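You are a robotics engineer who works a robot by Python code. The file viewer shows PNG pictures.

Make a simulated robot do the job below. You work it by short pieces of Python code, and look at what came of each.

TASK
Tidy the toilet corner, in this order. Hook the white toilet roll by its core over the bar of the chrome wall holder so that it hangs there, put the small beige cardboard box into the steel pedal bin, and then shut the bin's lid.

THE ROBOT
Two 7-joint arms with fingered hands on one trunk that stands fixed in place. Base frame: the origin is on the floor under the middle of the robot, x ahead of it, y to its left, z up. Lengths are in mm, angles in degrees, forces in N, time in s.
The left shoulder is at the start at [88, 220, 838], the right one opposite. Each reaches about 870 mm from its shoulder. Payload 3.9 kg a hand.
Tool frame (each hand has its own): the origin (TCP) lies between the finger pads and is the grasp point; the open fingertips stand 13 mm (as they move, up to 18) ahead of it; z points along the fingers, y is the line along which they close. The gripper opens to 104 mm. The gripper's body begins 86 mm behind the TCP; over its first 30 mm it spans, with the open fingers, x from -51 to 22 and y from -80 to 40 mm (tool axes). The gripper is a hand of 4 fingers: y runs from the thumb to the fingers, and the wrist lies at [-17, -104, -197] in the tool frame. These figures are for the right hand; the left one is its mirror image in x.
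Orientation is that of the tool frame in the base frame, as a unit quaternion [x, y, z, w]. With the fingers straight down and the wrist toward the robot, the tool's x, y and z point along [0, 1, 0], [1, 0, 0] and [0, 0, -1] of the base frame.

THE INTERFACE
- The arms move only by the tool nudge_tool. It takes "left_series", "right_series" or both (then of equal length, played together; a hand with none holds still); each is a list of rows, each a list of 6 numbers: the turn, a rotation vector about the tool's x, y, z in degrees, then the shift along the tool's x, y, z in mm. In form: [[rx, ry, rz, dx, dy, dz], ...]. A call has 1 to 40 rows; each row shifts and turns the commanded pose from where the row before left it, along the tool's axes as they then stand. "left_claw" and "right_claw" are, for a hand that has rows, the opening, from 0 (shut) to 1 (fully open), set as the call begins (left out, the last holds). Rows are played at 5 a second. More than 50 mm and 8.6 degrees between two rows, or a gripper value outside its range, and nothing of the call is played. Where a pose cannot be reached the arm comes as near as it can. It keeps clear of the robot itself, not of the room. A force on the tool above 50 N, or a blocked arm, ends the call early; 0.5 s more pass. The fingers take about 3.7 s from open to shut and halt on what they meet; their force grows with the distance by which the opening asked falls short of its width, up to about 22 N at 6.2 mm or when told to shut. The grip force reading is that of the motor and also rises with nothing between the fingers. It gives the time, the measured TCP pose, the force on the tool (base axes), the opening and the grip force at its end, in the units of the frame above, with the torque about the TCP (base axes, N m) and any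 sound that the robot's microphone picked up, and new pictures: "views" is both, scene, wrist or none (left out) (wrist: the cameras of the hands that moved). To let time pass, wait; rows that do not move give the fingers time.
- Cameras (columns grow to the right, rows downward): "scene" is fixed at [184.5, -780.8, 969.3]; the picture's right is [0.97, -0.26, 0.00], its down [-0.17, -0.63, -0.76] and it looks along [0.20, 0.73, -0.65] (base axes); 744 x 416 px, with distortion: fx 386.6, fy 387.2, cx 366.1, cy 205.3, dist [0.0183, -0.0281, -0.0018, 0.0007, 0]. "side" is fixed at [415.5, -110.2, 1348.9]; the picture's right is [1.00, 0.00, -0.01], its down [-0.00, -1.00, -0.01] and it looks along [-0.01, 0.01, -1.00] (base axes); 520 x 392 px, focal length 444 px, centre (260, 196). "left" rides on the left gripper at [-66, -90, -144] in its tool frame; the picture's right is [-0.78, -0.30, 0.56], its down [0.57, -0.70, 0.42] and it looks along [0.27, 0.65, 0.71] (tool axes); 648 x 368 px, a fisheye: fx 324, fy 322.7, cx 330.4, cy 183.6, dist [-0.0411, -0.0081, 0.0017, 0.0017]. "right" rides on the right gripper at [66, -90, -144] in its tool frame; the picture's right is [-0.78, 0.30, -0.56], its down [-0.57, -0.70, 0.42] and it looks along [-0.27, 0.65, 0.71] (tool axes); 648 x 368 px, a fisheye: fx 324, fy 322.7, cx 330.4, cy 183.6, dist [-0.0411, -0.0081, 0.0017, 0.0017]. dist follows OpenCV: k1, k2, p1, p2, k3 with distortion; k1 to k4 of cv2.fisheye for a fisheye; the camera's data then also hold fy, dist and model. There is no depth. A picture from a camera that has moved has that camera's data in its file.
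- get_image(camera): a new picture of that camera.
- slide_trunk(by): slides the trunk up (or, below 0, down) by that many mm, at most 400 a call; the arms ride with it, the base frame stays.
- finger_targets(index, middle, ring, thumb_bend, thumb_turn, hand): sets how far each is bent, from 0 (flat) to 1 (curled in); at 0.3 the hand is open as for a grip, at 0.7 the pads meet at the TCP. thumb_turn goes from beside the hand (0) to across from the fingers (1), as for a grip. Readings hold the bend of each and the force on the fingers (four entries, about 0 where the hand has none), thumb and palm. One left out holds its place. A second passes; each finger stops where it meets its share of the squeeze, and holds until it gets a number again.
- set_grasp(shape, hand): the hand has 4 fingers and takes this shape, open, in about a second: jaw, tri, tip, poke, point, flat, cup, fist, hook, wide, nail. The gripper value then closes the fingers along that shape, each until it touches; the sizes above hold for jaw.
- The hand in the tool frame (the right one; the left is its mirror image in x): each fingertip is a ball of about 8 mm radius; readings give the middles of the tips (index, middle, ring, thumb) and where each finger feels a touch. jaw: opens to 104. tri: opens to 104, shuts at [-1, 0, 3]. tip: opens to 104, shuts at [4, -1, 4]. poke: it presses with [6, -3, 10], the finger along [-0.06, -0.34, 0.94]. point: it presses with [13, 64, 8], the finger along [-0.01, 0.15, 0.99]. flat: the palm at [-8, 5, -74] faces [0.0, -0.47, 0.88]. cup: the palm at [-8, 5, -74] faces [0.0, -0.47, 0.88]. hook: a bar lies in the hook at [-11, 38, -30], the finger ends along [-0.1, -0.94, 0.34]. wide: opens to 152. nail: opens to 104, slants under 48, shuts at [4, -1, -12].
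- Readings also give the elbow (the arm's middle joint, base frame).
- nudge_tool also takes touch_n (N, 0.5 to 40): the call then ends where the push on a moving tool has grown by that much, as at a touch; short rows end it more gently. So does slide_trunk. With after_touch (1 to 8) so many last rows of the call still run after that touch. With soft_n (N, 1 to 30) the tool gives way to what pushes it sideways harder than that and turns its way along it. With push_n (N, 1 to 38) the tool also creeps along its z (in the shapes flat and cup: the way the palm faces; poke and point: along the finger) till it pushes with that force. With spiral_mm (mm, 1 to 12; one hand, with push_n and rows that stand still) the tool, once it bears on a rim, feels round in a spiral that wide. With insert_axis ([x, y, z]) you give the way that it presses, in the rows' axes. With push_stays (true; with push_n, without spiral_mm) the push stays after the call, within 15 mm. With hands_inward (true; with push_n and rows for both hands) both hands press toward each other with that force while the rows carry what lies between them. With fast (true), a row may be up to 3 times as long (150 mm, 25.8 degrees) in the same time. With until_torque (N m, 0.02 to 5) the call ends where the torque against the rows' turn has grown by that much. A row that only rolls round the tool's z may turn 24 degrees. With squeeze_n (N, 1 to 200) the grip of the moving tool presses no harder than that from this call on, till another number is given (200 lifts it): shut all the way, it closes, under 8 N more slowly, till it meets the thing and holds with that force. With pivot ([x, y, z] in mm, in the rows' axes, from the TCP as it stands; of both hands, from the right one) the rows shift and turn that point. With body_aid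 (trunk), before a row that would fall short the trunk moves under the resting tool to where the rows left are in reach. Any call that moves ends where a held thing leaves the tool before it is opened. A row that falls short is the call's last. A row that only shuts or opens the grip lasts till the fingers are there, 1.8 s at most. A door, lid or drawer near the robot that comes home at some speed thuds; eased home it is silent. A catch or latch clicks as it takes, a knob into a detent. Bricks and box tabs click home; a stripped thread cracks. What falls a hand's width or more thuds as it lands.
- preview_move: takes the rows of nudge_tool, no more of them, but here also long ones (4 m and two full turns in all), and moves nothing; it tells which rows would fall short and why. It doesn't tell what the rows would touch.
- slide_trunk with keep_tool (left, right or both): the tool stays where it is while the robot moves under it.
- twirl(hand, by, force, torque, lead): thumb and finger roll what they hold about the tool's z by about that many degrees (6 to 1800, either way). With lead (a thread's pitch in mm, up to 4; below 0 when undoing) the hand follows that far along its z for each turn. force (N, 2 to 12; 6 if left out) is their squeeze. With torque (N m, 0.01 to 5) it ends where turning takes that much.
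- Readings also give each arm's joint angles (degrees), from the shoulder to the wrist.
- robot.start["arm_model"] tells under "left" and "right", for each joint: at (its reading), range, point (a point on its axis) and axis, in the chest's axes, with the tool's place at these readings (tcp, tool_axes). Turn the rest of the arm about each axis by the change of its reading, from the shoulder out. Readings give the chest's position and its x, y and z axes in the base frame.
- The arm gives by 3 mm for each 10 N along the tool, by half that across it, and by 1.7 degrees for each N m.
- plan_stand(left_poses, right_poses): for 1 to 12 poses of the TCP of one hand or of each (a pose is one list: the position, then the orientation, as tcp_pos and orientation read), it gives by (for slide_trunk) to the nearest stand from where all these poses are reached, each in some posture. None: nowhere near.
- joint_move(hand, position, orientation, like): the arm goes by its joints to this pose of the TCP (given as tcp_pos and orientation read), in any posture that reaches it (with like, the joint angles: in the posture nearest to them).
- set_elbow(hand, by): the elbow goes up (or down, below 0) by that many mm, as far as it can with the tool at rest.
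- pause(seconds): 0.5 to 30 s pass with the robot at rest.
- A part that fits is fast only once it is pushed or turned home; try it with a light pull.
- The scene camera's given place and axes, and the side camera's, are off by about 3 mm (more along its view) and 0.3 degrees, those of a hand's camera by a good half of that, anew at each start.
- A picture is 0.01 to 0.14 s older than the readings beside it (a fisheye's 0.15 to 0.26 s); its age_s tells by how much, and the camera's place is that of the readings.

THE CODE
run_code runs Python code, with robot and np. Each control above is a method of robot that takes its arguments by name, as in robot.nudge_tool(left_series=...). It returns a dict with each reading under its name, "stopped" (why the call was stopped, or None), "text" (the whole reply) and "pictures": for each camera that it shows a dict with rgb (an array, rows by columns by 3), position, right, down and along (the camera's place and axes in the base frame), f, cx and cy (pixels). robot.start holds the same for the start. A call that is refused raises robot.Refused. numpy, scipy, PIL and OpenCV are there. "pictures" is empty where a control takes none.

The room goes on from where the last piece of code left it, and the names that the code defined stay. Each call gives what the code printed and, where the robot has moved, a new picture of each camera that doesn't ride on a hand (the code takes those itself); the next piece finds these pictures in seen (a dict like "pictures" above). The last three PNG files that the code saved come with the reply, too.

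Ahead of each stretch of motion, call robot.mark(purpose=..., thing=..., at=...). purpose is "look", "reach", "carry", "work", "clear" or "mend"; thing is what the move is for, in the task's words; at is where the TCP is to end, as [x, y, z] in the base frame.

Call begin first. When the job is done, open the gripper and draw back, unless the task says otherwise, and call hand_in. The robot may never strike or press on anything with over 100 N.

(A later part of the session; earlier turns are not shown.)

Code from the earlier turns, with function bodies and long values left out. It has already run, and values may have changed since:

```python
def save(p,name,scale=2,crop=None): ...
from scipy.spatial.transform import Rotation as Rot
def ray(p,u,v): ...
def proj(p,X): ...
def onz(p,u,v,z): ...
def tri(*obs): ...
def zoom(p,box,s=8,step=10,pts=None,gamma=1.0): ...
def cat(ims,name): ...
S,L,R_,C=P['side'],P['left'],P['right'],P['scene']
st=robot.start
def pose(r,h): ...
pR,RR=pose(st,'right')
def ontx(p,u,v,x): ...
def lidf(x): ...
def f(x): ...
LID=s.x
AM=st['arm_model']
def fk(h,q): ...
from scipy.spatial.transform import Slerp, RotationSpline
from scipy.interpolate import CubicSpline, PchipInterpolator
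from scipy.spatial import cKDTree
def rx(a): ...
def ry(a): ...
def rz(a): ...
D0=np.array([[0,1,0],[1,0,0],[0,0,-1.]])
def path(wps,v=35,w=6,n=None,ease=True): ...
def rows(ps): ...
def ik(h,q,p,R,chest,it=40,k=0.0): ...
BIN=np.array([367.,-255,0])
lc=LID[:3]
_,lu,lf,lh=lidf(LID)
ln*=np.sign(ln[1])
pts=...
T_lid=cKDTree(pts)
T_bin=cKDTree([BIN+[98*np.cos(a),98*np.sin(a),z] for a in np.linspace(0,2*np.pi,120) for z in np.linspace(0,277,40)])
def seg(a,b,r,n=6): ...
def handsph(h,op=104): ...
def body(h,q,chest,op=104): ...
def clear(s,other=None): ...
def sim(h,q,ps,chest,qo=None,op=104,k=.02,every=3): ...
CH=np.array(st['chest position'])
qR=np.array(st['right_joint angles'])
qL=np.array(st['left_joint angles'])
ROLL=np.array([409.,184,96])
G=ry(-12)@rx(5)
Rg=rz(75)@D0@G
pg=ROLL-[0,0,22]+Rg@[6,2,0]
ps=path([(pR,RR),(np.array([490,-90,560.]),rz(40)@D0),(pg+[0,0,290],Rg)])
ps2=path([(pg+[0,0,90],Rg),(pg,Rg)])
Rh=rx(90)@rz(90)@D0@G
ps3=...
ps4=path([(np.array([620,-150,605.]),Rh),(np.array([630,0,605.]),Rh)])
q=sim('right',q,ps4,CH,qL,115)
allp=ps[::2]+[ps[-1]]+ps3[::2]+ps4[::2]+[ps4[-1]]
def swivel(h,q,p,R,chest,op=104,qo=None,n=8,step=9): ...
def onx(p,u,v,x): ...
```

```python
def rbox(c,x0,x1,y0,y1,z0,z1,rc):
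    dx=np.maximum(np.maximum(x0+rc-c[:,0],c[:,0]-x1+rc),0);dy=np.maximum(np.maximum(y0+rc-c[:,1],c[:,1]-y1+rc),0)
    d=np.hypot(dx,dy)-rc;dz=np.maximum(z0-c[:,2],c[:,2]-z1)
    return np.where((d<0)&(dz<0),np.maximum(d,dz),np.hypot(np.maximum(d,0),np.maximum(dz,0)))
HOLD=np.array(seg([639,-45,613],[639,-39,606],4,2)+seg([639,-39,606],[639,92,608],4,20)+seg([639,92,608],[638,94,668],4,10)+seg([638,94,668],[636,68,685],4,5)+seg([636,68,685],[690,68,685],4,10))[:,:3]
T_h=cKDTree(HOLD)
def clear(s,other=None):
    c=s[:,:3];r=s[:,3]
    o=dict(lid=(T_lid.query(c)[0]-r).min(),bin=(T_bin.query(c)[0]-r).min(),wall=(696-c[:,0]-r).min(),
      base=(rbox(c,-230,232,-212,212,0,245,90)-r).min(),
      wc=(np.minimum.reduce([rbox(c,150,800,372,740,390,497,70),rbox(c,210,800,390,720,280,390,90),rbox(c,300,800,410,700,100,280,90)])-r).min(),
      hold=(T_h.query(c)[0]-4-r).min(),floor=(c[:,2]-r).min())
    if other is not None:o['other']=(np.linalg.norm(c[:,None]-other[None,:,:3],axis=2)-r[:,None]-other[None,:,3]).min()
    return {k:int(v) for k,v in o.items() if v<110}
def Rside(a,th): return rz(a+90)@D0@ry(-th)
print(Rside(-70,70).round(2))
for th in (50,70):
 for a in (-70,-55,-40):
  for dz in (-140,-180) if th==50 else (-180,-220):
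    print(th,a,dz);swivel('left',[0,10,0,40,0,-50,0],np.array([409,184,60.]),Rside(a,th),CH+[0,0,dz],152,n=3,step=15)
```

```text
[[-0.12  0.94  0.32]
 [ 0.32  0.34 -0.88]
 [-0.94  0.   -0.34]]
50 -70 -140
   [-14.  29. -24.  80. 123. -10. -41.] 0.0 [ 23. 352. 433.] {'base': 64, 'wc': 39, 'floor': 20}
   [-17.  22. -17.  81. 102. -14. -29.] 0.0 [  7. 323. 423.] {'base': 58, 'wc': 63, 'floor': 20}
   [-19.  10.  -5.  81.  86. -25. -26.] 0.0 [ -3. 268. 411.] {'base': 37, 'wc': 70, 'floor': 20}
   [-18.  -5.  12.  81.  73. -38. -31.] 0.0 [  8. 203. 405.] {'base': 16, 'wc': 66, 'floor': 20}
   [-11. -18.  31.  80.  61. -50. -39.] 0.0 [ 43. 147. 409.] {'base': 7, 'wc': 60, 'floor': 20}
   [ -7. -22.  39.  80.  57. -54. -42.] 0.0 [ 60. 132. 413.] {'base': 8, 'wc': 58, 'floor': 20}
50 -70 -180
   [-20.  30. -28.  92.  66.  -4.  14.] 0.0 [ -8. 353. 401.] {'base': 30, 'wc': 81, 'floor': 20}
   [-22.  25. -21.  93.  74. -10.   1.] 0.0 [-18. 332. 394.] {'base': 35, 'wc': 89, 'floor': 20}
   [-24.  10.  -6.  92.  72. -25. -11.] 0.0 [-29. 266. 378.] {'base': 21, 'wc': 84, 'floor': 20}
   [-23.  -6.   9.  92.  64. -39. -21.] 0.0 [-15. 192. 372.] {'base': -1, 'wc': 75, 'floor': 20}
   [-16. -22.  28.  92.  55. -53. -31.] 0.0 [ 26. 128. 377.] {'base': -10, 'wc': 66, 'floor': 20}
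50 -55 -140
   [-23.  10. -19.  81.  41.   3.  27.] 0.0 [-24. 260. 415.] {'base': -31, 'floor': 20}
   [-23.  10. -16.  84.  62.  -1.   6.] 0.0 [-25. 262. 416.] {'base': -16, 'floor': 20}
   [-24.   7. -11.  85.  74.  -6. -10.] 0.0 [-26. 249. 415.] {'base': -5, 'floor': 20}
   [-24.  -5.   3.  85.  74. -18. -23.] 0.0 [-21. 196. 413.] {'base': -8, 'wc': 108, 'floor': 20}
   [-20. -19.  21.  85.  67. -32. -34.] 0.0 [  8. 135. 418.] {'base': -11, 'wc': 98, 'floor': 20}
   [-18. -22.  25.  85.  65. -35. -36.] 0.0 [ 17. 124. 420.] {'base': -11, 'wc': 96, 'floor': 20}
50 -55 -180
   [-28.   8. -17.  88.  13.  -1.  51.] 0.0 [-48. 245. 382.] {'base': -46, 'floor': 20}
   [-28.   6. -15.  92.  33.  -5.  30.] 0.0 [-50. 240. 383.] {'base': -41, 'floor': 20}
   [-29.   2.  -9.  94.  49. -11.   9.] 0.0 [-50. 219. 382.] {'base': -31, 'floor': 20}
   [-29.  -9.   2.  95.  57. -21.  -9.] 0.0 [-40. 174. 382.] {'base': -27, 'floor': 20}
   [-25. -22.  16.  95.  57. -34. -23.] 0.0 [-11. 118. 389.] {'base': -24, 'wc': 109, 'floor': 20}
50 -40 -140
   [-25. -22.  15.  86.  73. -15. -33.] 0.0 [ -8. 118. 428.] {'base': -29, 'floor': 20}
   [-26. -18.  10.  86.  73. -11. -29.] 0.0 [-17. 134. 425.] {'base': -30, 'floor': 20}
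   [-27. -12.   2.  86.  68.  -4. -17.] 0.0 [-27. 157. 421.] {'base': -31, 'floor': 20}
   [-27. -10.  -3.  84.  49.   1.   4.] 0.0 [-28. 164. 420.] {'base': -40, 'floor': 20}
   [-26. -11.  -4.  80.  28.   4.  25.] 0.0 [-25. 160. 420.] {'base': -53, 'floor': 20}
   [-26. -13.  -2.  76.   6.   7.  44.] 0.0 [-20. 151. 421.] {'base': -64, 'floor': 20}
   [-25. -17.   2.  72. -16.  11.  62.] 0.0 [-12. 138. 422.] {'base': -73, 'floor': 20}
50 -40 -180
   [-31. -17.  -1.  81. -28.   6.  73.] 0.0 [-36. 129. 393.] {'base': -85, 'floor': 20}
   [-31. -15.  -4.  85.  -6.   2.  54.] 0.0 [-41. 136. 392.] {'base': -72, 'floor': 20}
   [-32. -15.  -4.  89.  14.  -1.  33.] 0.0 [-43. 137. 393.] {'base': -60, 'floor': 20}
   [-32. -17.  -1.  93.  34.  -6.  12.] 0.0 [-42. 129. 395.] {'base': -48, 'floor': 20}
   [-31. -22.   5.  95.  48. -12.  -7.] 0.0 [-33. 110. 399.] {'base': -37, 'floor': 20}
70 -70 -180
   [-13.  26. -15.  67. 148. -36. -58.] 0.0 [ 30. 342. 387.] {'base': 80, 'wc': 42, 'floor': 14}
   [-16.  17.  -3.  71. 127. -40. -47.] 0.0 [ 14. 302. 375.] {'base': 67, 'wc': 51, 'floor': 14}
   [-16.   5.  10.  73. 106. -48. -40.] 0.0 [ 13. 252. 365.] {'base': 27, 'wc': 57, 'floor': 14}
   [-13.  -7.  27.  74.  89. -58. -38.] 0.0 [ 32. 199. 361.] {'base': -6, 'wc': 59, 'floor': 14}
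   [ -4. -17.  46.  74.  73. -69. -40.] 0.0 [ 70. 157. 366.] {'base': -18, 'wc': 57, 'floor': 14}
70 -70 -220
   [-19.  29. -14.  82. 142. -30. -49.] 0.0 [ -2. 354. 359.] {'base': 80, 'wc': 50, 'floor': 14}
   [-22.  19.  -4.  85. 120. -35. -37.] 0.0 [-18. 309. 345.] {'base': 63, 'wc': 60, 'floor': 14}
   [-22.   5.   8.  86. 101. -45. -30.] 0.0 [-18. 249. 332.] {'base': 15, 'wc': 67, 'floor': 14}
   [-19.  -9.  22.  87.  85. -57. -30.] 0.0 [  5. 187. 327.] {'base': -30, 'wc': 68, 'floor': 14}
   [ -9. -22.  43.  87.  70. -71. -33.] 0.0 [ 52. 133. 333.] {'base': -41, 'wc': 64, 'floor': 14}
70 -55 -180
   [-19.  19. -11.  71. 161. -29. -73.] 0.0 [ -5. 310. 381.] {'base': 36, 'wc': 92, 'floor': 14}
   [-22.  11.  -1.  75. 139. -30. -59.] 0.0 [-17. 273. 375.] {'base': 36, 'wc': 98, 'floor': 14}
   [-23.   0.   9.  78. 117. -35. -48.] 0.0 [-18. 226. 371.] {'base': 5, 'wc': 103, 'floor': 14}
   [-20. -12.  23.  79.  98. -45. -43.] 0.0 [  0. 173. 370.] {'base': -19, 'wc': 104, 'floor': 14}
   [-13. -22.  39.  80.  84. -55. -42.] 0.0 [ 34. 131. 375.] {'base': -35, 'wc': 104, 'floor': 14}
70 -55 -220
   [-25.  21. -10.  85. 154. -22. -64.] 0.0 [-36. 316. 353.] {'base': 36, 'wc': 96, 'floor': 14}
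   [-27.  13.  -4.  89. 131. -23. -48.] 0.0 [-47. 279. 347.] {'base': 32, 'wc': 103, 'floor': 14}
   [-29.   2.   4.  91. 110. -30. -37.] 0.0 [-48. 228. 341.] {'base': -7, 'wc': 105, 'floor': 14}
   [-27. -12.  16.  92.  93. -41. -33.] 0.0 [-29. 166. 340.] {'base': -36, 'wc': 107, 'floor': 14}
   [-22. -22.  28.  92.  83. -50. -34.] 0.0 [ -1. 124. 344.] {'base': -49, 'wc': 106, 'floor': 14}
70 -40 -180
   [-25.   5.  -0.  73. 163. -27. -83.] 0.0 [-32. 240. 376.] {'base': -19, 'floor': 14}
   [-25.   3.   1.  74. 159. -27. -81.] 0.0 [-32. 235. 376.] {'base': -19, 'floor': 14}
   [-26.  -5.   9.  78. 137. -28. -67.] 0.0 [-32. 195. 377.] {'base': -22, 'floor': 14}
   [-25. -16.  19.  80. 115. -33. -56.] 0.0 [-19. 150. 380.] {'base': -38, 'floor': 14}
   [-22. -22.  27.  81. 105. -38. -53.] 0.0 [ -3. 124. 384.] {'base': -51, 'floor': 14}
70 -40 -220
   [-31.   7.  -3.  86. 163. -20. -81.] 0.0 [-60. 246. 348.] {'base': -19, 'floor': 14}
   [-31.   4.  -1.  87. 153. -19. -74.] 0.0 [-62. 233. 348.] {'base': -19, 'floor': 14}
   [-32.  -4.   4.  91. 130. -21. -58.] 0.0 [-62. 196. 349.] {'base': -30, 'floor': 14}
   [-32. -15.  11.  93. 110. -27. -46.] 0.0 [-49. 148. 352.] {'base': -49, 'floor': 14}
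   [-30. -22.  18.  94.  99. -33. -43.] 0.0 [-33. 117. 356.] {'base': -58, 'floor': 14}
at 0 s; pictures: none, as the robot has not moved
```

```python
TH=70
Rg=Rside(-68,TH)
pL,RL=pose(st,'left')
rc=np.array([409.,184,60]);off=np.array([0,6,-3.])
pg=rc-Rg@off
def sl(Ra,Rb,t):return Slerp([0,1],Rot.from_matrix([Ra,Rb]))(t).as_matrix()
DZ=190
ppre=pg-Rg[:,2]*25+[0,0,75]
ps=path([(pL,RL),(np.array([475,160,520.]),sl(RL,Rg,.55)),(ppre+[0,0,DZ],Rg)])
qR=np.array(st['right_joint angles'])
q=sim('left',qL,ps,CH,qR,152,every=2)
print(robot.preview_move(left_series=rows(ps))['text'])
ps2=path([(ppre,Rg),(pg,Rg)])
q=sim('left',q,ps2,CH-[0,0,DZ],qR,152)
s_,c_=np.sin(np.radians(TH)),np.cos(np.radians(TH))
Rh=np.array([[-c_,-s_,0],[0,0,-1],[s_,-c_,0]]).T
ps3=path([(pg+[0,0,DZ],Rg),(np.array([480,90,480.]),sl(Rg,Rh,.45)),(np.array([630,-115,608.]),Rh)])
q=sim('left',q,ps3,CH,qR,120,every=2)
ps4=path([(np.array([630,-115,608.]),Rh),(np.array([636,30,608.]),Rh)])
q=sim('left',q,ps4,CH,qR,120)
allp=ps[::2]+[ps[-1]]+ps3[::2]+ps4[::2]+[ps4[-1]]
print(robot.preview_move(left_series=rows(allp))['text'])
print(clear(body('right',qR,CH-[0,0,DZ])))
```

```text
0 [530.  91. 776.] [  64.   55.  -39.  128.   58. -104.   72.] 0.0 elb [314. 398. 806.] {'wall': 72, 'hold': 78}
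2 [525.  98. 751.] [ 60.  61. -41. 132.  57. -96.  76.] 0.0 elb [291. 423. 804.] {'wall': 76, 'hold': 58}
4 [516. 113. 696.] [ 45.  67. -39. 138.  49. -83.  80.] 0.0 elb [241. 458. 776.] {'wall': 85, 'hold': 35}
6 [505. 130. 637.] [ 25.  71. -35. 141.  37. -68.  85.] 0.0 elb [180. 480. 746.] {'wall': 96, 'hold': 45}
8 [492. 145. 578.] [  7.  70. -33. 139.  24. -52.  89.] 0.0 elb [118. 488. 720.] {'hold': 72}
10 [475. 160. 520.] [ -9.  64. -30. 133.  11. -36.  92.] 0.0 elb [ 58. 476. 689.] {'wc': 103}
12 [454. 173. 464.] [-21.  54. -28. 124.   4. -19.  92.] 0.0 elb [  3. 446. 655.] {'wc': 50}
14 [430. 185. 408.] [-26.  45. -27. 113.   4.  -2.  88.] 0.0 elb [-32. 412. 632.] {'wc': 7}
16 [407. 196. 356.] [-27.  40. -29. 100.   9.  15.  86.] 0.0 elb [-39. 391. 617.] {'wc': -7}
18 [396. 201. 333.] [-25.  39. -32.  93.  13.  23.  85.] 0.0 elb [-34. 385. 610.] {'base': 108, 'wc': -12}
every row is in reach
left fingertips at the last pose, as now bent (base frame): [[452.0, 217.0, 343.0], [450.0, 224.0, 321.0], [446.0, 235.0, 300.0], [339.0, 178.0, 333.0]]
0 [396. 201. 143.] [-25.  39. -32.  93.  14.  23.  84.] 0.0 elb [-33. 386. 420.] {'base': 35, 'wc': 63, 'floor': 97}
3 [403. 184.  77.] [-16.  32. -39.  76.  17.  30.  80.] 0.0 elb [  6. 360. 390.] {'base': 21, 'wc': 93, 'floor': 31}
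4 [404. 179.  59.] [-13.  30. -41.  70.  18.  33.  79.] 0.0 elb [ 20. 350. 382.] {'base': 17, 'wc': 91, 'floor': 13}
0 [404. 179. 249.] [-13.  30. -41.  70.  19.  33.  79.] 0.0 elb [ 20. 351. 573.] {'base': 37, 'wc': 38}
2 [410. 173. 270.] [-16.  32. -39.  78.  21.  27.  80.] 0.0 elb [  7. 356. 578.] {'base': 49, 'wc': 46}
4 [422. 160. 317.] [-22.  31. -34.  92.  24.  16.  81.] 0.0 elb [-20. 354. 585.] {'base': 89, 'wc': 41}
6 [438. 142. 373.] [-27.  25. -27. 106.  27.   2.  83.] 0.0 elb [-50. 326. 583.] {'wc': 66}
8 [455. 121. 424.] [-32.  13. -22. 116.  24. -14.  86.] 0.0 elb [-68. 265. 574.] {'wc': 97}
10 [474.  97. 470.] [-33.  -2. -22. 121.  15. -27.  92.] 0.0 elb [-66. 193. 571.] {}
12 [497.  68. 507.] [-32. -12. -26. 122.   1. -35. 106.] 0.0 elb [-47. 140. 574.] {}
14 [522.  34. 537.] [-27. -16. -31. 119. -14. -41. 127.] 0.0 elb [-21. 121. 570.] {}
16 [550.  -4. 561.] [-17. -18. -34. 114. -24. -47. 150.] 0.0 elb [ 19. 116. 563.] {'wall': 108, 'hold': 93}
18 [579. -44. 580.] [ -7. -21. -35. 106. -29. -54. 168.] 0.0 elb [ 65. 102. 564.] {'wall': 87, 'hold': 64}
20 [608. -85. 597.] [  1. -22. -30.  97. -32. -58. 171.] 67.6 elb [101. 100. 567.] {'wall': 62, 'hold': 29}
22 [ 626. -109.  606.] [  8. -22. -26.  91. -34. -61. 171.] 120.5 elb [130. 100. 572.] {'wall': 38, 'hold': 0}
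23 [ 630. -115.  608.] [ 10. -22. -24.  90. -34. -61. 171.] 132.5 elb [137. 100. 573.] {'wall': 31, 'hold': -5}
0 [ 630. -115.  608.] [ 10. -22. -24.  90. -34. -61. 171.] 132.5 elb [137. 100. 573.] {'wall': 31, 'hold': -5}
3 [633. -42. 608.] [  8. -22. -22.  99. -25. -64. 171.] 66.2 elb [130. 102. 571.] {'wall': 38, 'hold': 18}
6 [636.  30. 608.] [  8. -22. -17. 107. -16. -67. 171.] 11.0 elb [130. 104. 570.] {'wall': 42, 'hold': 21}
left hand would fall short: row 20, 21, 22, 23, 24, 25, 26, 27 (row 20: the arm would meet the robot's body; short by 28.0 mm and 6.0 degrees; another posture of the arm reaches the last pose; with body_aid the robot looks for a place from which the rows are in reach)
left fingertips at the last pose, as now bent (base frame): [[642.0, 41.0, 549.0], [635.0, 19.0, 548.0], [623.0, -2.0, 548.0], [636.0, 30.0, 668.0]]
{'lid': 109}
at 0 s; pictures: scene, side
```

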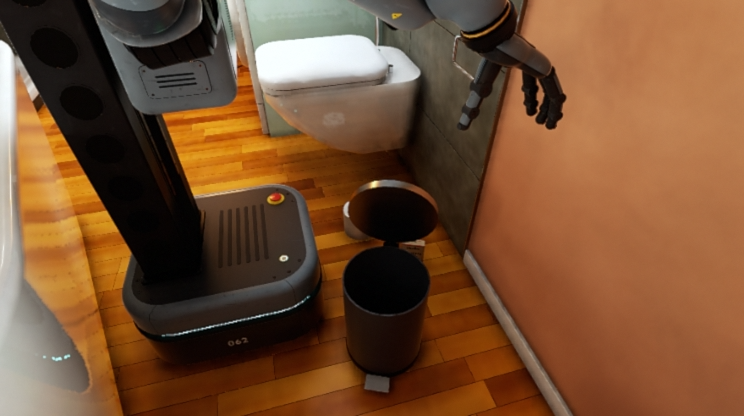

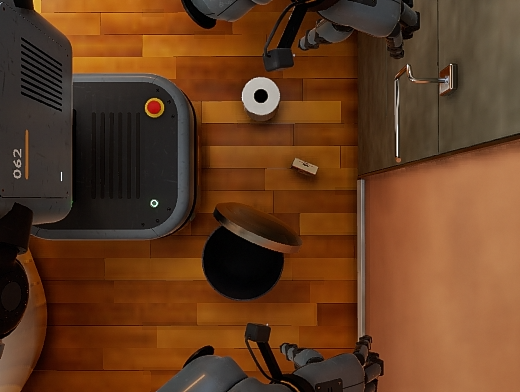

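```python
rng=np.random.default_rng(0)
def chestclear(s,chest):
    c=s[:,:3]-chest
    return int((rbox(c,-120,130,-140,140,-170,160,40)-s[:,3])[np.r_[0:len(s)-20,len(s)-19:len(s)]].min())
def sols(h,p,R,chest,n=25,op=120):
    rg=np.array(AM[h]['range']);out=[]
    for i in range(n):
        q,e=ik(h,rng.uniform(rg[:,0],rg[:,1])*.8,p,R,chest,80,.05)
        if e<1 and all(np.abs(q-o).max()>25 for o in out):out.append(q)
    for q in sorted(out,key=lambda q:q[0]):
        b=body(h,q,chest,op)
        print('  ',q.round(),(fk(h,q)[2][3]+chest).round(),clear(b),chestclear(b,chest))
Rh2=np.array([[-c_,s_,0],[0,0,1],[s_,c_,0]]).T
for nm,Rx in (('L1',Rh),('L1 up20',ry(-20)@Rh),('L2 down30',ry(30)@Rh2)):
    for y in (-105,25):
        print(nm,y);sols('left',np.array([635,y,608.]),Rx,CH,14)
```

```text
L1 -105
   [  35.    8.  -52.   95.   -5.  -69. -131.] [259. 219. 603.] {'wall': 44, 'hold': 55} 48
   [ 65.  29. -82. 100.  14. -64. -97.] [352. 282. 736.] {'wall': 44, 'hold': 55} 96
   [  69.   29.  -68.   92. -153.   62.   66.] [362. 278. 763.] {'wall': 44, 'hold': 55} 97
L1 25
   [  37.   39.  -38.  107. -154.   62.   37.] [266. 368. 663.] {'wall': 44, 'hold': 29} 107
   [  39.   42.  -60.  114.   10.  -62. -119.] [268. 374. 670.] {'wall': 44, 'hold': 29} 111
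   [  63.   53.  -67.  107. -147.   53.   62.] [317. 389. 784.] {'wall': 44, 'hold': 29} 126
   [ 100.   50. -125.  114.    8.  -42.  -58.] [344. 337. 920.] {'wall': 44, 'hold': 29} 109
   [ 111.   43. -119.  106. -147.   38.  109.] [347. 287. 967.] {'wall': 44, 'hold': 29} 91
L1 up20 -105
   [ 15.  -5. -27.  97. 160.  44.  15.] [170. 176. 559.] {'wall': 21, 'hold': 57} 10
   [ 59.  26. -87.  92. -17. -62. -86.] [336. 277. 701.] {'wall': 21, 'hold': 57} 90
   [ 114.    9. -123.   90. -157.   59.  131.] [353. 121. 931.] {'wall': 21, 'hold': 57} 43
L1 up20 25
   [ -3. -22. -21. 105. -17. -37. 168.] [ 84. 105. 563.] {'wall': 21, 'hold': 35} -37
   [ 48.  48. -80. 106. -24. -53. -87.] [285. 387. 707.] {'wall': 21, 'hold': 35} 120
   [  78.   49. -112.  107.  -19.  -58.  -60.] [341. 361. 821.] {'wall': 21, 'hold': 35} 119
L2 down30 -105
   [  27.  -13.  -42.   83.   98.   69. -117.] [207. 125. 589.] {'lid': 79, 'wall': 11, 'hold': 53} -1
   [ 32. -12. -47.  59. -83. -72.  86.] [226. 127. 599.] {'lid': 26, 'wall': 11, 'hold': 53} 5
   [ 46.  -1. -68.  62. -56. -86.  91.] [284. 159. 633.] {'lid': 28, 'wall': 11, 'hold': 53} 35
   [  49.    2.  -60.   82.  125.   90. -108.] [299. 173. 644.] {'lid': 79, 'wall': 11, 'hold': 53} 43
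L2 down30 25
   [   4.  -14.  -27.  105.   94.   42. -127.] [112. 140. 553.] {'wall': 11, 'hold': 0} -17
   [ 23.  10. -48.  84. -75. -68.  82.] [208. 241. 571.] {'wall': 11, 'wc': 96, 'hold': 0} 47
   [  29.   18.  -48.  105.  120.   77. -116.] [237. 275. 593.] {'wall': 11, 'wc': 81, 'hold': 0} 66
at 0 s; pictures: none, as the robot has not moved
```

```python
def jpath(h,qs,chest,n):
    qs=np.array(qs,float);s=np.r_[0,np.cumsum(np.linalg.norm(np.diff(qs,axis=0),axis=1))]
    cs=CubicSpline(s,qs,bc_type='natural');out=[]
    for x in np.linspace(0,s[-1],n):
        t,Rm,_,_=fk(h,cs(x));out.append((t+chest,Rm,cs(x)))
    return out
Rg=Rside(-64,TH);pg=rc-Rg@off
DZ=180
ppre=pg-Rg[:,2]*10+[0,0,85]
qpre,e=ik('left',[-20,17,-3,85,120,-35,-42],ppre+[0,0,DZ],Rg,CH,40,0);print(qpre,e)
for p,Rm,q in jpath('left',[qL,qpre],CH,11):print(p.round(),q.round(),(fk('left',q)[2][5]+CH).round(),clear(body('left',q,CH,152)))
for dz in range(0,181,45):print(dz,clear(body('left',qpre,CH-[0,0,dz],152)))
qg,e=ik('left',qpre,pg+[0,0,DZ],Rg,CH,40,0);print(qg,e)
for dz in range(0,181,45):print(dz,clear(body('left',qg,CH-[0,0,dz],152)))
qh,e=ik('left',[50,20,-65,100,5,-66,-115],np.array([630,-115,608.]),Rh,CH,40,0)
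for p,Rm,q in jpath('left',[qg,qh],CH,11):print(p.round(),q.round(),clear(body('left',q,CH,152)))
```

```text
[-30.35441269  22.29946721  -6.71270795 100.66097795 119.31652384 -23.21485838 -30.01992332] 3.6408349640635755e-13
[528.  90. 777.] [  62.   52.  -37.  128.   56. -107.   70.] [424. 107. 973.] {'wall': 74, 'hold': 78}
[519.  70. 716.] [ 53.  49. -34. 125.  62. -98.  60.] [458. 126. 923.] {'wall': 77, 'hold': 22}
[503.  51. 665.] [ 44.  46. -31. 122.  69. -90.  50.] [483. 148. 865.] {'wall': 91, 'hold': 31}
[488.  35. 625.] [ 34.  43. -28. 120.  75. -82.  40.] [497. 171. 801.] {'wall': 108, 'hold': 48}
[475.  24. 592.] [ 25.  40. -25. 117.  81. -73.  30.] [499. 196. 733.] {'wc': 84, 'hold': 61}
[469.  22. 562.] [ 16.  37. -22. 114.  88. -65.  20.] [486. 221. 662.] {'wc': 57, 'hold': 79}
[467.  30. 532.] [  7.  34. -19. 111.  94. -57.  10.] [460. 244. 593.] {'wc': 43, 'hold': 90}
[466.  50. 495.] [ -3.  31. -16. 109. 100. -48.   0.] [419. 266. 527.] {'wc': 23}
[461.  85. 449.] [-12.  28. -13. 106. 107. -40. -10.] [365. 286. 468.] {'wc': 21}
[442. 131. 392.] [-21.  25. -10. 103. 113. -32. -20.] [299. 301. 418.] {'wc': 11}
[401. 187. 327.] [-30.  22.  -7. 101. 119. -23. -30.] [223. 313. 379.] {'wc': 2}
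0 {'wc': 2}
45 {'base': 91, 'wc': 2}
90 {'base': 78, 'wc': 11}
135 {'base': 70, 'wc': 29}
180 {'base': 63, 'wc': 33, 'floor': 102}
[-19.67254764   9.59163438   2.04702017  74.47466363 121.61178819 -37.70300043 -47.23556774] 3.892014582132391e-13
0 {'base': 73, 'wc': 11}
45 {'base': 64, 'wc': 19}
90 {'base': 61, 'wc': 26, 'floor': 103}
135 {'base': 55, 'wc': 54, 'floor': 58}
180 {'base': 37, 'wc': 80, 'floor': 13}
[405. 179. 239.] [-20.  10.   2.  74. 122. -38. -47.] {'base': 73, 'wc': 11}
[435. 108. 259.] [-13.  11.  -5.  77. 110. -41. -54.] {'base': 98, 'wc': 41}
[454.  54. 277.] [ -6.  11. -12.  79.  98. -44. -61.] {'wc': 62}
[472.  16. 293.] [  1.  12. -18.  81.  87. -47. -67.] {'wc': 68}
[493.  -9. 310.] [  8.  13. -25.  84.  75. -50. -74.] {'lid': 81, 'wc': 72}
[520. -26. 334.] [ 15.  14. -32.  86.  63. -53. -80.] {'lid': 63, 'wc': 68}
[552. -38. 367.] [ 22.  15. -39.  88.  52. -56. -87.] {'lid': 63, 'wall': 101, 'wc': 72, 'hold': 99}
[585. -50. 412.] [ 28.  16. -46.  90.  40. -60. -94.] {'lid': 75, 'wall': 57, 'wc': 84, 'hold': 84}
[612. -67. 470.] [  35.   17.  -52.   93.   28.  -63. -100.] {'lid': 88, 'wall': 32, 'wc': 101, 'hold': 63}
[629. -88. 537.] [  42.   18.  -59.   95.   17.  -66. -107.] {'lid': 109, 'wall': 30, 'hold': 9}
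[ 630. -115.  608.] [  49.   19.  -66.   97.    5.  -69. -114.] {'wall': 49, 'hold': 63}
at 0 s; pictures: none, as the robot has not moved
```

```python
TH=78
s_,c_=np.sin(np.radians(TH)),np.cos(np.radians(TH))
Rh=np.array([[-c_,-s_,0],[0,0,-1],[s_,-c_,0]]).T
rc=np.array([409.,184,62])
Rg=Rside(-64,TH);pg=rc-Rg@off
DZ=190
ah=np.array([np.cos(np.radians(-64)),np.sin(np.radians(-64)),0])
ppre=pg-ah*20+[0,0,70]
qpre,e=ik('left',[-22,10,3,85,120,-38,-45],ppre+[0,0,DZ],Rg,CH,40,0);print(qpre,e)
qg,e=ik('left',qpre,pg+[0,0,DZ],Rg,CH,40,0);print(qg,e,clear(body('left',qg,CH-[0,0,DZ],152)))
qmid=np.array([-14,14,-6,110,112,-48,-22.])
pm,Rm_=fk('left',qmid)[:2];pm=pm+CH;print(pm,Rm_.round(2),np.degrees(Rot.from_matrix(Rm_.T@Rg).magnitude()),np.degrees(Rot.from_matrix(Rm_.T@RL).magnitude()),np.degrees(Rot.from_matrix(RL.T@Rg).magnitude()))
pm=np.array([440,70,470.]);Rm_=Rside(-72,85)
psA=path([(pL,RL),(np.array([465,60,620.]),sl(RL,Rm_,.6)),(pm,Rm_)])
psB=path([(pm-[0,0,DZ],Rm_),(ppre,Rg)])
psC=path([(ppre,Rg),(pg-ah*15+[0,0,10],Rg),(pg,Rg)])
pup=np.array([440,90,230.]);Rup=sl(Rg,Rh,.12)
psD=path([(pg,Rg),(pg+[5,-10,50],Rg),(pup,Rup)])
psE=path([(pup+[0,0,DZ],Rup),(np.array([530,-60,560.]),sl(Rg,Rh,.65)),(np.array([630,-120,608.]),Rh)])
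for k in (0,.02):
    print('k',k)
    q=sim('left',qL,psA,CH,qR,152,k,every=4)
    for dz in (60,120):print(clear(body('left',q,CH-[0,0,dz],152)))
    q=sim('left',q,psB,CH-[0,0,DZ],qR,152,k,every=2)
    q=sim('left',q,psC,CH-[0,0,DZ],qR,152,k,every=4)
    q=sim('left',q,psD,CH-[0,0,DZ],qR,120,k,every=4)
    for dz in (60,120):print(clear(body('left',q,CH-[0,0,dz],152)))
    q=sim('left',q,psE,CH,qR,120,k,every=4)
def up(ps):return [(p+[0,0,DZ],R) for p,R in ps]
allp=psA[::2]+up(psB[::2])+up(psC[::2])+up(psD[::2])+psE[::2]+[psE[-1]]
print(len(allp),robot.preview_move(left_series=rows(allp))['text'])
```

```text
[-28.4251956   13.08045699   2.54324591  91.31383088 122.88715084 -39.08545929 -35.6059006 ] 2.0752604728442867e-13
[-17.30159734   6.65558147   7.78688348  68.65242415 124.24286089 -47.92631579 -48.38615541] 2.0735638052672317e-13 {'base': 24, 'wc': 74, 'floor': 15}
[462.31062042  49.69436195 531.04142983] [[ 0.36  0.93  0.02]
 [ 0.06 -0.   -1.  ]
 [-0.93  0.37 -0.05]] 36.041464420537224 88.67381606622953 81.46555612224024
k 0
0 [530.  91. 776.] [  62.   52.  -37.  128.   56. -106.   70.] 0.0 elb [318. 390. 791.] {'wall': 72, 'hold': 78}
4 [510.  79. 739.] [ 46.  51. -31. 137.  48. -98.  77.] 0.0 elb [280. 409. 732.] {'wall': 92, 'hold': 56}
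8 [483.  65. 678.] [ 15.  37. -25. 143.  25. -83.  75.] 11.2 elb [172. 381. 607.] {'wc': 54, 'hold': 50}
12 [461.  60. 602.] [-16.  18. -23. 142.  18. -55.  59.] 0.0 elb [ 11. 297. 554.] {'hold': 81}
16 [445.  66. 510.] [-26.  25. -25. 128.  45. -16.  46.] 0.0 elb [-44. 326. 580.] {'wc': 106}
19 [440.  70. 470.] [-18.  41. -37. 119.  62.  10.  46.] 0.0 elb [  2. 396. 605.] {'wc': 65}
{'wc': 49}
{'base': 86, 'wc': 49}
0 [440.  70. 280.] [-18.  41. -37. 119.  62.  10.  46.] 0.0 elb [  2. 396. 415.] {'base': 35, 'wc': 52}
2 [431.  97. 249.] [-16.  46. -41. 115.  61.  18.  49.] 0.0 elb [ 10. 415. 429.] {'base': 13, 'wc': 40}
4 [418. 133. 206.] [-15.  49. -46. 108.  59.  26.  54.] 0.0 elb [ 17. 427. 439.] {'base': -1, 'wc': 35}
6 [405. 170. 163.] [-14.  50. -50.  99.  56.  33.  58.] 0.0 elb [ 23. 429. 439.] {'base': 11, 'wc': 37}
8 [396. 197. 131.] [-12.  50. -53.  92.  55.  38.  61.] 0.0 elb [ 28. 426. 436.] {'base': 23, 'wc': 42, 'floor': 85}
0 [396. 197. 131.] [-12.  50. -53.  92.  55.  38.  61.] 0.0 elb [ 28. 426. 436.] {'base': 23, 'wc': 42, 'floor': 85}
3 [405. 179.  61.] [ -3.  37. -62.  69.  52.  47.  67.] 0.0 elb [ 68. 377. 393.] {'base': 8, 'wc': 40, 'floor': 15}
0 [405. 179.  61.] [ -3.  37. -62.  69.  52.  47.  67.] 0.0 elb [ 68. 377. 393.] {'base': 8, 'wc': 40, 'floor': 15}
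4 [417. 150. 153.] [-15.  44. -47.  99.  60.  29.  52.] 0.0 elb [ 16. 407. 420.] {'base': -6, 'wc': 55, 'floor': 104}
8 [440.  90. 230.] [-32.  12. -21. 116.  69.  -9.  26.] 0.0 elb [-72. 262. 385.] {'base': 0}
{'base': 98}
{'base': 43}
0 [440.  90. 420.] [-32.  12. -21. 116.  69.  -9.  26.] 0.0 elb [-72. 262. 575.] {}
4 [458.  48. 460.] [-40. -17. -21. 119.  43. -22.  39.] 0.0 elb [-74. 117. 595.] {}
8 [490. -12. 517.] [-39. -22. -37. 110. -30. -16. 121.] 0.0 elb [-59.  86. 603.] {}
12 [533. -63. 562.] [-23. -22. -42. 102. -53. -36. 171.] 0.0 elb [  1.  93. 577.] {'hold': 108}
16 [ 590. -100.  593.] [ -8. -22. -35.  93. -50. -50. 171.] 114.5 elb [ 61.  98. 566.] {'lid': 91, 'wall': 90, 'hold': 77}
20 [ 630. -120.  608.] [ 10. -22. -23.  86. -46. -61. 171.] 184.0 elb [137. 101. 573.] {'wall': 30, 'hold': 1}
k 0.02
0 [530.  91. 776.] [  64.   55.  -39.  128.   58. -104.   72.] 0.0 elb [314. 398. 806.] {'wall': 72, 'hold': 78}
4 [510.  79. 739.] [ 54.  63. -39. 138.  55. -88.  84.] 0.0 elb [272. 439. 791.] {'wall': 92, 'hold': 56}
8 [483.  65. 678.] [ 16.  42. -26. 143.  27. -80.  79.] 15.1 elb [176. 401. 624.] {'wc': 71, 'hold': 48}
12 [461.  60. 602.] [-15.  20. -24. 142.  18. -54.  61.] 0.0 elb [ 13. 307. 556.] {'hold': 81}
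16 [445.  66. 510.] [-25.  28. -27. 127.  39. -13.  54.] 0.0 elb [-38. 340. 584.] {'wc': 106}
19 [440.  70. 470.] [-19.  38. -36. 118.  50.   9.  55.] 0.0 elb [ -6. 384. 599.] {'wc': 73}
{'wc': 61}
{'base': 86, 'wc': 61}
0 [440.  70. 280.] [-19.  38. -36. 118.  50.   9.  55.] 0.0 elb [ -6. 384. 409.] {'base': 29, 'wc': 65}
2 [431.  97. 249.] [-19.  42. -39. 114.  51.  16.  56.] 0.0 elb [ -3. 401. 420.] {'base': 6, 'wc': 57}
4 [418. 133. 206.] [-18.  46. -43. 107.  50.  24.  59.] 0.0 elb [  2. 414. 430.] {'base': -4, 'wc': 51}
6 [405. 170. 163.] [-16.  47. -46.  98.  50.  31.  61.] 0.0 elb [ 10. 418. 432.] {'base': 9, 'wc': 51}
8 [396. 197. 131.] [-15.  47. -49.  91.  50.  37.  63.] 0.0 elb [ 16. 418. 430.] {'base': 22, 'wc': 54, 'floor': 85}
0 [396. 197. 131.] [-15.  47. -49.  91.  50.  37.  63.] 0.0 elb [ 17. 418. 430.] {'base': 22, 'wc': 54, 'floor': 85}
3 [405. 179.  61.] [ -5.  36. -59.  68.  48.  46.  68.] 0.0 elb [ 61. 372. 390.] {'base': 7, 'wc': 49, 'floor': 15}
0 [405. 179.  61.] [ -5.  36. -59.  68.  48.  46.  68.] 0.0 elb [ 60. 372. 390.] {'base': 7, 'wc': 49, 'floor': 15}
4 [417. 150. 153.] [-17.  42. -44.  98.  54.  27.  56.] 0.0 elb [  6. 397. 415.] {'base': -8, 'wc': 66, 'floor': 104}
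8 [440.  90. 230.] [-31.  15. -24. 115.  58.  -4.  38.] 0.0 elb [-68. 278. 386.] {'base': 0}
{'base': 98}
{'base': 43}
0 [440.  90. 420.] [-31.  15. -24. 115.  58.  -4.  38.] 0.0 elb [-68. 278. 576.] {}
4 [458.  48. 460.] [-39. -11. -23. 118.  36. -18.  49.] 0.0 elb [-77. 142. 587.] {}
8 [490. -12. 517.] [-38. -21. -37. 110. -32. -16. 125.] 0.0 elb [-58.  92. 599.] {}
12 [533. -63. 562.] [-23. -22. -42. 102. -53. -36. 171.] 0.0 elb [  1.  93. 577.] {'hold': 108}
16 [ 590. -100.  593.] [ -8. -22. -35.  93. -50. -50. 171.] 114.5 elb [ 61.  98. 566.] {'lid': 91, 'wall': 90, 'hold': 77}
20 [ 630. -120.  608.] [ 10. -22. -23.  86. -46. -61. 171.] 184.0 elb [137. 101. 573.] {'wall': 30, 'hold': 1}
34 every row is in reach
left fingertips at the last pose, as now bent (base frame): [[635.0, -109.0, 549.0], [631.0, -131.0, 547.0], [622.0, -154.0, 547.0], [631.0, -120.0, 667.0]]
at 0 s; pictures: scene, side
```

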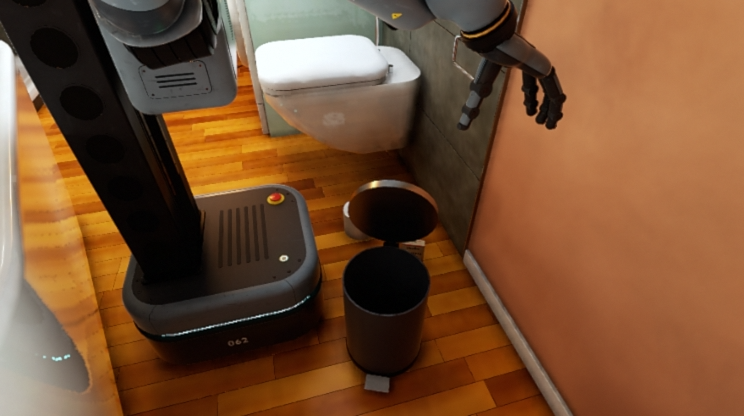

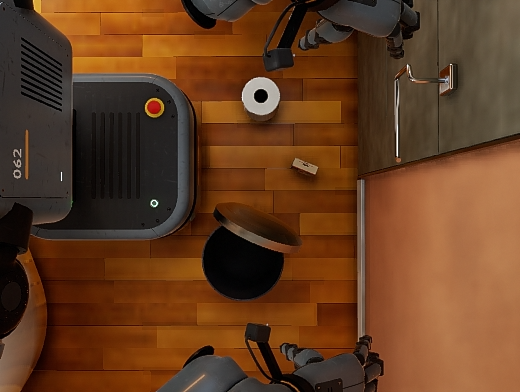

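```python
def jp(h,qs,chest,n=7,**kw):
    return path([(p,R) for p,R,q in jpath(h,qs,chest,n)],**kw)
def fixends(ps,p0=None,p1=None):
    n=len(ps)-1;out=[]
    p0=p0 or ps[0];p1=p1 or ps[-1]
    d0=p0[0]-ps[0][0];d1=p1[0]-ps[-1][0]
    r0=Rot.from_matrix(p0[1]@ps[0][1].T).as_rotvec();r1=Rot.from_matrix(p1[1]@ps[-1][1].T).as_rotvec()
    for i,(p,R) in enumerate(ps):
        t=i/n;out.append((p+d0*(1-t)+d1*t,Rot.from_rotvec(r0*(1-t)+r1*t).as_matrix()@R))
    return out
Rg=Rside(-66,TH);pg=rc-Rg@off;ah=np.array([np.cos(np.radians(-66)),np.sin(np.radians(-66)),0])
ppre=pg-ah*18+[0,0,65]
qpre,e=ik('left',[-26,15,0,90,128,-38,-40],ppre+[0,0,DZ],Rg,CH,40,0);print(qpre,e)
qg,e=ik('left',[-17,13,0,68,135,-44,-52],pg+[0,0,DZ],Rg,CH,40,0)
qmid=np.array([-19,12,-6,108,115,-45,-24.])
qa=(qL+qmid)/2+[-2,0,-4,9,0,0,0]
psA=fixends(jp('left',[qL,qa,qmid],CH),(pL,RL))
psB=jp('left',[qmid,qpre],CH-[0,0,DZ])
psC=path([(ppre,Rg),(pg-ah*15+[0,0,10],Rg),(pg,Rg)])
for k in (0,.02):
    print('k',k)
    q=sim('left',qL,psA,CH,qR,152,k,every=2)
    for dz in (60,120):print(clear(body('left',q,CH-[0,0,dz],152)))
    q=sim('left',q,psB,CH-[0,0,DZ],qR,152,k,every=2)
    q=sim('left',q,psC,CH-[0,0,DZ],qR,152,k,every=4)
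print(np.round(rows(psA),1))
print(robot.preview_move(left_series=rows(psA+up(psB)+up(psC)))['text'])
```

```text
[-26.48558676  17.00877092  -0.10831768  88.5492667  127.91491853 -39.01416647 -38.19452133] 3.14229087343238e-13
k 0
0 [530.  91. 776.] [  62.   52.  -37.  128.   56. -106.   70.] 0.0 elb [318. 390. 791.] {'wall': 72, 'hold': 78}
2 [523.  85. 764.] [  60.   51.  -36.  128.   57. -105.   68.] 0.0 elb [315. 390. 781.] {'wall': 77, 'hold': 66}
4 [511.  72. 741.] [  56.   50.  -35.  129.   59. -103.   65.] 0.0 elb [311. 389. 764.] {'wall': 86, 'hold': 47}
6 [492.  54. 708.] [ 51.  47. -34. 129.  63. -99.  59.] 0.0 elb [303. 386. 739.] {'wall': 103, 'hold': 42}
8 [468.  34. 678.] [ 46.  45. -33. 129.  67. -95.  53.] 0.0 elb [292. 383. 714.] {'hold': 70}
10 [442.  14. 654.] [ 41.  42. -32. 129.  71. -90.  47.] 0.0 elb [277. 380. 688.] {'hold': 97}
12 [417.  -6. 637.] [ 35.  40. -31. 129.  76. -85.  40.] 0.0 elb [257. 377. 661.] {'wc': 109}
14 [395. -23. 627.] [ 28.  37. -29. 128.  81. -80.  32.] 0.0 elb [233. 372. 636.] {'wc': 84}
16 [382. -36. 622.] [ 22.  34. -27. 127.  86. -75.  25.] 0.0 elb [206. 366. 613.] {'wc': 61}
18 [379. -44. 619.] [ 15.  31. -24. 125.  91. -70.  17.] 0.0 elb [175. 357. 593.] {'wc': 44}
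20 [386. -44. 614.] [  9.  28. -21. 123.  95. -65.   9.] 0.0 elb [143. 345. 575.] {'wc': 40}
22 [401. -36. 604.] [  2.  24. -18. 120. 100. -61.   1.] 0.0 elb [110. 331. 562.] {'wc': 53}
24 [418. -20. 587.] [ -4.  20. -14. 117. 104. -57.  -6.] 0.0 elb [ 77. 314. 553.] {'wc': 59}
26 [433.   4. 561.] [-10.  16. -11. 114. 106. -53. -12.] 0.0 elb [ 45. 297. 549.] {'wc': 63}
28 [443.  31. 531.] [-15.  13.  -8. 112. 108. -50. -17.] 0.0 elb [ 16. 281. 549.] {'wc': 72}
30 [449.  50. 509.] [-18.  10.  -5. 110. 110. -48. -20.] 0.0 elb [  1. 267. 550.] {'wc': 69}
32 [451.  60. 497.] [-20.   8.  -4. 108. 111. -48. -22.] 0.0 elb [ -5. 260. 550.] {'wc': 67}
{'wc': 65}
{'base': 109, 'wc': 65}
0 [451.  60. 307.] [-20.   8.  -4. 108. 111. -48. -22.] 0.0 elb [ -5. 260. 360.] {'base': 44, 'wc': 83}
2 [448.  83. 272.] [-21.   8.  -2. 105. 111. -48. -24.] 0.0 elb [-13. 258. 362.] {'base': 41, 'wc': 67}
4 [439. 116. 223.] [-23.   7.   1. 100. 112. -47. -27.] 0.0 elb [-23. 256. 364.] {'base': 38, 'wc': 45}
6 [423. 152. 177.] [-25.   7.   4.  95. 113. -47. -29.] 0.0 elb [-32. 255. 367.] {'base': 38, 'wc': 35}
8 [402. 187. 135.] [-26.   7.   7.  91. 113. -46. -31.] 0.0 elb [-40. 255. 370.] {'base': 40, 'wc': 41, 'floor': 89}
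9 [397. 195. 126.] [-27.   7.   8.  90. 113. -46. -32.] 0.0 elb [-42. 256. 371.] {'base': 41, 'wc': 43, 'floor': 80}
0 [397. 195. 126.] [-27.   7.   8.  90. 113. -46. -32.] 0.0 elb [-42. 256. 371.] {'base': 41, 'wc': 43, 'floor': 80}
3 [405. 179.  61.] [-16.   3.  13.  69. 116. -52. -45.] 0.0 elb [ 13. 245. 354.] {'base': 15, 'wc': 69, 'floor': 15}
k 0.02
0 [530.  91. 776.] [  64.   55.  -39.  128.   58. -104.   72.] 0.0 elb [314. 398. 806.] {'wall': 72, 'hold': 78}
2 [523.  85. 764.] [ 66.  58. -42. 129.  62. -98.  72.] 0.0 elb [307. 409. 820.] {'wall': 77, 'hold': 66}
4 [511.  72. 741.] [ 65.  60. -44. 130.  67. -92.  70.] 0.0 elb [301. 416. 821.] {'wall': 86, 'hold': 47}
6 [492.  54. 708.] [ 62.  60. -46. 130.  72. -86.  64.] 0.0 elb [297. 419. 811.] {'wall': 103, 'hold': 42}
8 [468.  34. 678.] [ 59.  60. -47. 130.  77. -79.  58.] 0.0 elb [292. 421. 796.] {'hold': 70}
10 [442.  14. 654.] [ 55.  59. -47. 130.  82. -73.  50.] 0.0 elb [285. 423. 778.] {'hold': 97}
12 [417.  -6. 637.] [ 49.  58. -46. 130.  87. -66.  42.] 0.0 elb [275. 425. 756.] {}
14 [395. -23. 627.] [ 43.  56. -44. 129.  93. -60.  34.] 0.0 elb [260. 427. 730.] {}
16 [382. -36. 622.] [ 35.  54. -41. 128.  99. -55.  24.] 0.0 elb [241. 425. 701.] {}
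18 [379. -44. 619.] [ 27.  50. -37. 126. 105. -51.  14.] 0.0 elb [215. 421. 670.] {}
20 [386. -44. 614.] [ 18.  46. -32. 123. 110. -48.   5.] 0.0 elb [182. 411. 636.] {'wc': 84}
22 [401. -36. 604.] [  9.  40. -27. 120. 114. -47.  -4.] 0.0 elb [143. 394. 606.] {'wc': 55}
24 [418. -20. 587.] [  1.  33. -21. 116. 117. -46. -11.] 0.0 elb [102. 371. 581.] {'wc': 42}
26 [433.   4. 561.] [ -7.  27. -16. 114. 117. -45. -16.] 0.0 elb [ 61. 346. 566.] {'wc': 36}
28 [443.  31. 531.] [-13.  21. -12. 111. 117. -44. -20.] 0.0 elb [ 26. 320. 559.] {'wc': 49}
30 [449.  50. 509.] [-17.  16.  -9. 109. 117. -43. -23.] 0.0 elb [  6. 298. 555.] {'wc': 56}
32 [451.  60. 497.] [-19.  13.  -7. 108. 117. -44. -25.] 0.0 elb [ -2. 283. 553.] {'wc': 57}
{'wc': 55}
{'wc': 55}
0 [451.  60. 307.] [-19.  13.  -6. 108. 116. -44. -24.] 0.0 elb [ -2. 281. 363.] {'base': 55, 'wc': 74}
2 [448.  83. 272.] [-21.  11.  -4. 104. 115. -45. -26.] 0.0 elb [-12. 273. 364.] {'base': 49, 'wc': 66}
4 [439. 116. 223.] [-23.  10.  -0. 100. 115. -46. -28.] 0.0 elb [-23. 266. 366.] {'base': 44, 'wc': 44}
6 [423. 152. 177.] [-25.   8.   3.  95. 114. -46. -30.] 0.0 elb [-32. 261. 368.] {'base': 42, 'wc': 35}
8 [402. 187. 135.] [-26.   7.   7.  91. 113. -46. -31.] 0.0 elb [-41. 257. 371.] {'base': 41, 'wc': 40, 'floor': 89}
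9 [397. 195. 126.] [-27.   7.   8.  90. 113. -46. -31.] 0.0 elb [-42. 255. 371.] {'base': 40, 'wc': 43, 'floor': 80}
0 [397. 195. 126.] [-27.   6.   8.  90. 112. -46. -31.] 0.0 elb [-42. 253. 371.] {'base': 39, 'wc': 43, 'floor': 80}
3 [405. 179.  61.] [-16.   2.  15.  69. 114. -53. -44.] 0.0 elb [ 14. 239. 354.] {'base': 10, 'wc': 69, 'floor': 15}
[[  0.7  -0.4   1.   -2.3  -2.3   4.3]
 [  1.1  -0.6   1.7  -3.9  -3.6   7.4]
 [  1.6  -0.8   2.4  -5.5  -4.7  10.5]
 [  2.1  -1.    3.1  -7.1  -5.5  13.6]
 [  2.6  -1.2   3.8  -8.8  -5.9  16.6]
 [  2.9  -1.6   4.4 -10.4  -5.9  19.2]
 [  2.7  -1.9   4.4 -10.6  -5.   18.7]
 [  2.4  -2.3   4.4 -10.9  -4.3  17.9]
 [  2.   -2.7   4.4 -11.1  -3.8  17.1]
 [  1.5  -3.1   4.4 -11.1  -3.1  16.1]
 [  1.   -3.4   4.3 -10.8  -2.3  15.1]
 [  0.5  -3.7   4.2 -10.2  -1.4  13.9]
 [ -0.1  -3.9   4.   -9.3  -0.5  12.5]
 [ -0.6  -4.1   3.8  -8.1   0.3  10.9]
 [ -1.2  -4.2   3.5  -6.4   1.1   9.2]
 [ -1.9  -4.2   3.1  -4.4   1.6   7.3]
 [ -2.6  -4.1   2.7  -2.1   2.    5. ]
 [ -3.3  -3.9   2.2   0.3   2.2   2.6]
 [ -3.8  -3.7   1.7   2.6   2.1   0.3]
 [ -4.3  -3.3   1.3   4.9   1.8  -2. ]
 [ -4.7  -2.9   0.9   7.1   1.4  -4.2]
 [ -5.   -2.5   0.4   9.2   0.9  -6.2]
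 [ -5.2  -2.   -0.   11.    0.2  -8.1]
 [ -5.4  -1.4  -0.4  12.6  -0.7  -9.7]
 [ -5.4  -0.8  -0.8  14.1  -1.9 -11.1]
 [ -5.3  -0.2  -1.2  15.5  -3.1 -12.4]
 [ -5.3   0.2  -1.5  16.8  -3.6 -13.7]
 [ -4.5   0.4  -1.4  15.2  -2.7 -12.5]
 [ -3.7   0.3  -1.1  12.9  -1.6 -10.7]
 [ -2.9   0.2  -0.9  10.2  -0.7  -8.4]
 [ -2.    0.1  -0.6   7.3  -0.1  -6. ]
 [ -1.2   0.1  -0.3   4.4   0.1  -3.5]]
Traceback (most recent call last):
  File "code15", line 28, in <module>
    print(robot.preview_move(left_series=rows(psA+up(psB)+up(psC)))['text'])
          ~~~~~~~~~~~~~~~~~~^^^^^^^^^^^^^^^^^^^^^^^^^^^^^^^^^^^^^^^
Refused: the rows must be a list of 1 to 40 entries
at 0 s; pictures: none, as the robot has not moved
```

```python
pm,Rm_=psA[-1]
for nm,wp in (('direct',[(pL,RL),(np.array([478,55,640.]),sl(RL,Rm_,.5)),(pm,Rm_)]),
              ('yawfirst',[(pL,RL),(np.array([465,40,640.]),rz(-18)@sl(RL,Rm_,.6)),(pm,Rm_)])):
    ps=path(wp,v=30,w=6)
    for k in (0,.03):
        print(nm,k);q=sim('left',qL,ps,CH,qR,152,k,every=3)
    print(robot.preview_move(left_series=rows(ps+up(psB)+up(psC)))['text'])
```

```text
direct 0
0 [530.  91. 776.] [  62.   52.  -37.  128.   56. -106.   70.] 0.0 elb [318. 390. 791.] {'wall': 72, 'hold': 78}
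3 [518.  82. 749.] [ 51.  51. -32. 134.  51. -99.  72.] 0.0 elb [293. 404. 749.] {'wall': 83, 'hold': 60}
6 [498.  66. 699.] [ 29.  50. -28. 141.  39. -82.  74.] 0.0 elb [222. 423. 678.] {'wall': 102, 'hold': 42}
9 [480.  56. 649.] [  6.  46. -26. 143.  29. -58.  71.] 0.0 elb [127. 421. 625.] {'wc': 74, 'hold': 58}
12 [468.  53. 597.] [ -9.  43. -27. 137.  31. -30.  63.] 0.0 elb [ 51. 410. 608.] {'wc': 73, 'hold': 73}
15 [458.  56. 544.] [ -8.  52. -38. 125.  48.   4.  55.] 0.0 elb [ 57. 439. 635.] {'wc': 54, 'hold': 93}
18 [452.  60. 502.] [  4.  55. -58. 110.  47.  34.  64.] 0.0 elb [106. 443. 644.] {'wc': 21}
19 [451.  60. 497.] [  5.  54. -60. 108.  47.  36.  65.] 0.0 elb [109. 440. 641.] {'wc': 17}
direct 0.03
0 [530.  91. 776.] [  65.   56.  -40.  128.   59. -103.   72.] 0.0 elb [313. 401. 813.] {'wall': 72, 'hold': 78}
3 [518.  82. 749.] [ 60.  64. -42. 135.  59. -88.  79.] 0.0 elb [281. 435. 815.] {'wall': 83, 'hold': 60}
6 [498.  66. 699.] [ 37.  67. -36. 143.  45. -70.  85.] 0.0 elb [222. 463. 755.] {'wall': 102, 'hold': 42}
9 [480.  56. 649.] [ 10.  57. -30. 143.  28. -51.  81.] 0.0 elb [139. 453. 666.] {'hold': 58}
12 [468.  53. 597.] [ -6.  51. -31. 136.  22. -24.  77.] 0.0 elb [ 67. 439. 635.] {'wc': 78, 'hold': 73}
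15 [458.  56. 544.] [ -9.  50. -39. 122.  28.   6.  72.] 0.0 elb [ 51. 432. 628.] {'wc': 47, 'hold': 93}
18 [452.  60. 502.] [ -2.  49. -50. 107.  32.  30.  74.] 0.0 elb [ 77. 425. 621.] {'wc': 15}
19 [451.  60. 497.] [ -1.  48. -52. 105.  32.  33.  75.] 0.0 elb [ 81. 423. 619.] {'wc': 11}
every row is in reach
left fingertips at the last pose, as now bent (base frame): [[460.0, 199.0, 263.0], [460.0, 203.0, 240.0], [456.0, 211.0, 217.0], [350.0, 155.0, 251.0]]
yawfirst 0
0 [530.  91. 776.] [  62.   52.  -37.  128.   56. -106.   70.] 0.0 elb [318. 390. 791.] {'wall': 72, 'hold': 78}
3 [519.  80. 760.] [  53.   51.  -31.  132.   55. -101.   69.] 0.0 elb [300. 399. 758.] {'wall': 81, 'hold': 66}
6 [498.  61. 727.] [ 36.  49. -23. 137.  55. -86.  64.] 0.0 elb [251. 412. 694.] {'wall': 99, 'hold': 43}
9 [480.  47. 690.] [ 19.  45. -17. 138.  58. -69.  54.] 0.0 elb [187. 412. 640.] {'wc': 88, 'hold': 51}
12 [466.  40. 645.] [  4.  39. -15. 136.  64. -53.  39.] 0.0 elb [117. 399. 603.] {'wc': 59, 'hold': 72}
15 [458.  43. 590.] [ -9.  34. -15. 131.  78. -39.  20.] 0.0 elb [ 51. 376. 583.] {'wc': 60, 'hold': 79}
18 [453.  54. 530.] [-17.  22. -11. 118. 105. -37. -11.] 0.0 elb [  6. 323. 563.] {'wc': 60, 'hold': 103}
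21 [451.  60. 497.] [-19.  13.  -6. 108. 116. -45. -24.] 0.0 elb [ -2. 280. 553.] {'wc': 59}
yawfirst 0.03
0 [530.  91. 776.] [  65.   56.  -40.  128.   59. -103.   72.] 0.0 elb [313. 401. 813.] {'wall': 72, 'hold': 78}
3 [519.  80. 760.] [ 63.  64. -42. 133.  63. -89.  76.] 0.0 elb [286. 431. 824.] {'wall': 81, 'hold': 66}
6 [498.  61. 727.] [ 46.  69. -35. 138.  64. -68.  73.] 0.0 elb [239. 462. 791.] {'wall': 99, 'hold': 43}
9 [480.  47. 690.] [ 28.  69. -29. 140.  64. -48.  65.] 0.0 elb [191. 476. 748.] {'hold': 51}
12 [466.  40. 645.] [ 13.  66. -29. 137.  68. -29.  52.] 0.0 elb [145. 477. 708.] {'hold': 72}
15 [458.  43. 590.] [  6.  66. -35. 132.  91.  -8.  26.] 0.0 elb [119. 478. 699.] {'hold': 79}
18 [453.  54. 530.] [-15.  30. -14. 117. 115. -31. -16.] 0.0 elb [ 19. 361. 578.] {'wc': 43, 'hold': 103}
21 [451.  60. 497.] [-18.  15.  -7. 108. 118. -43. -25.] 0.0 elb [ -1. 290. 555.] {'wc': 54}
every row is in reach
left fingertips at the last pose, as now bent (base frame): [[460.0, 199.0, 263.0], [459.0, 203.0, 240.0], [456.0, 211.0, 217.0], [349.0, 155.0, 252.0]]
at 0 s; pictures: scene, side
```

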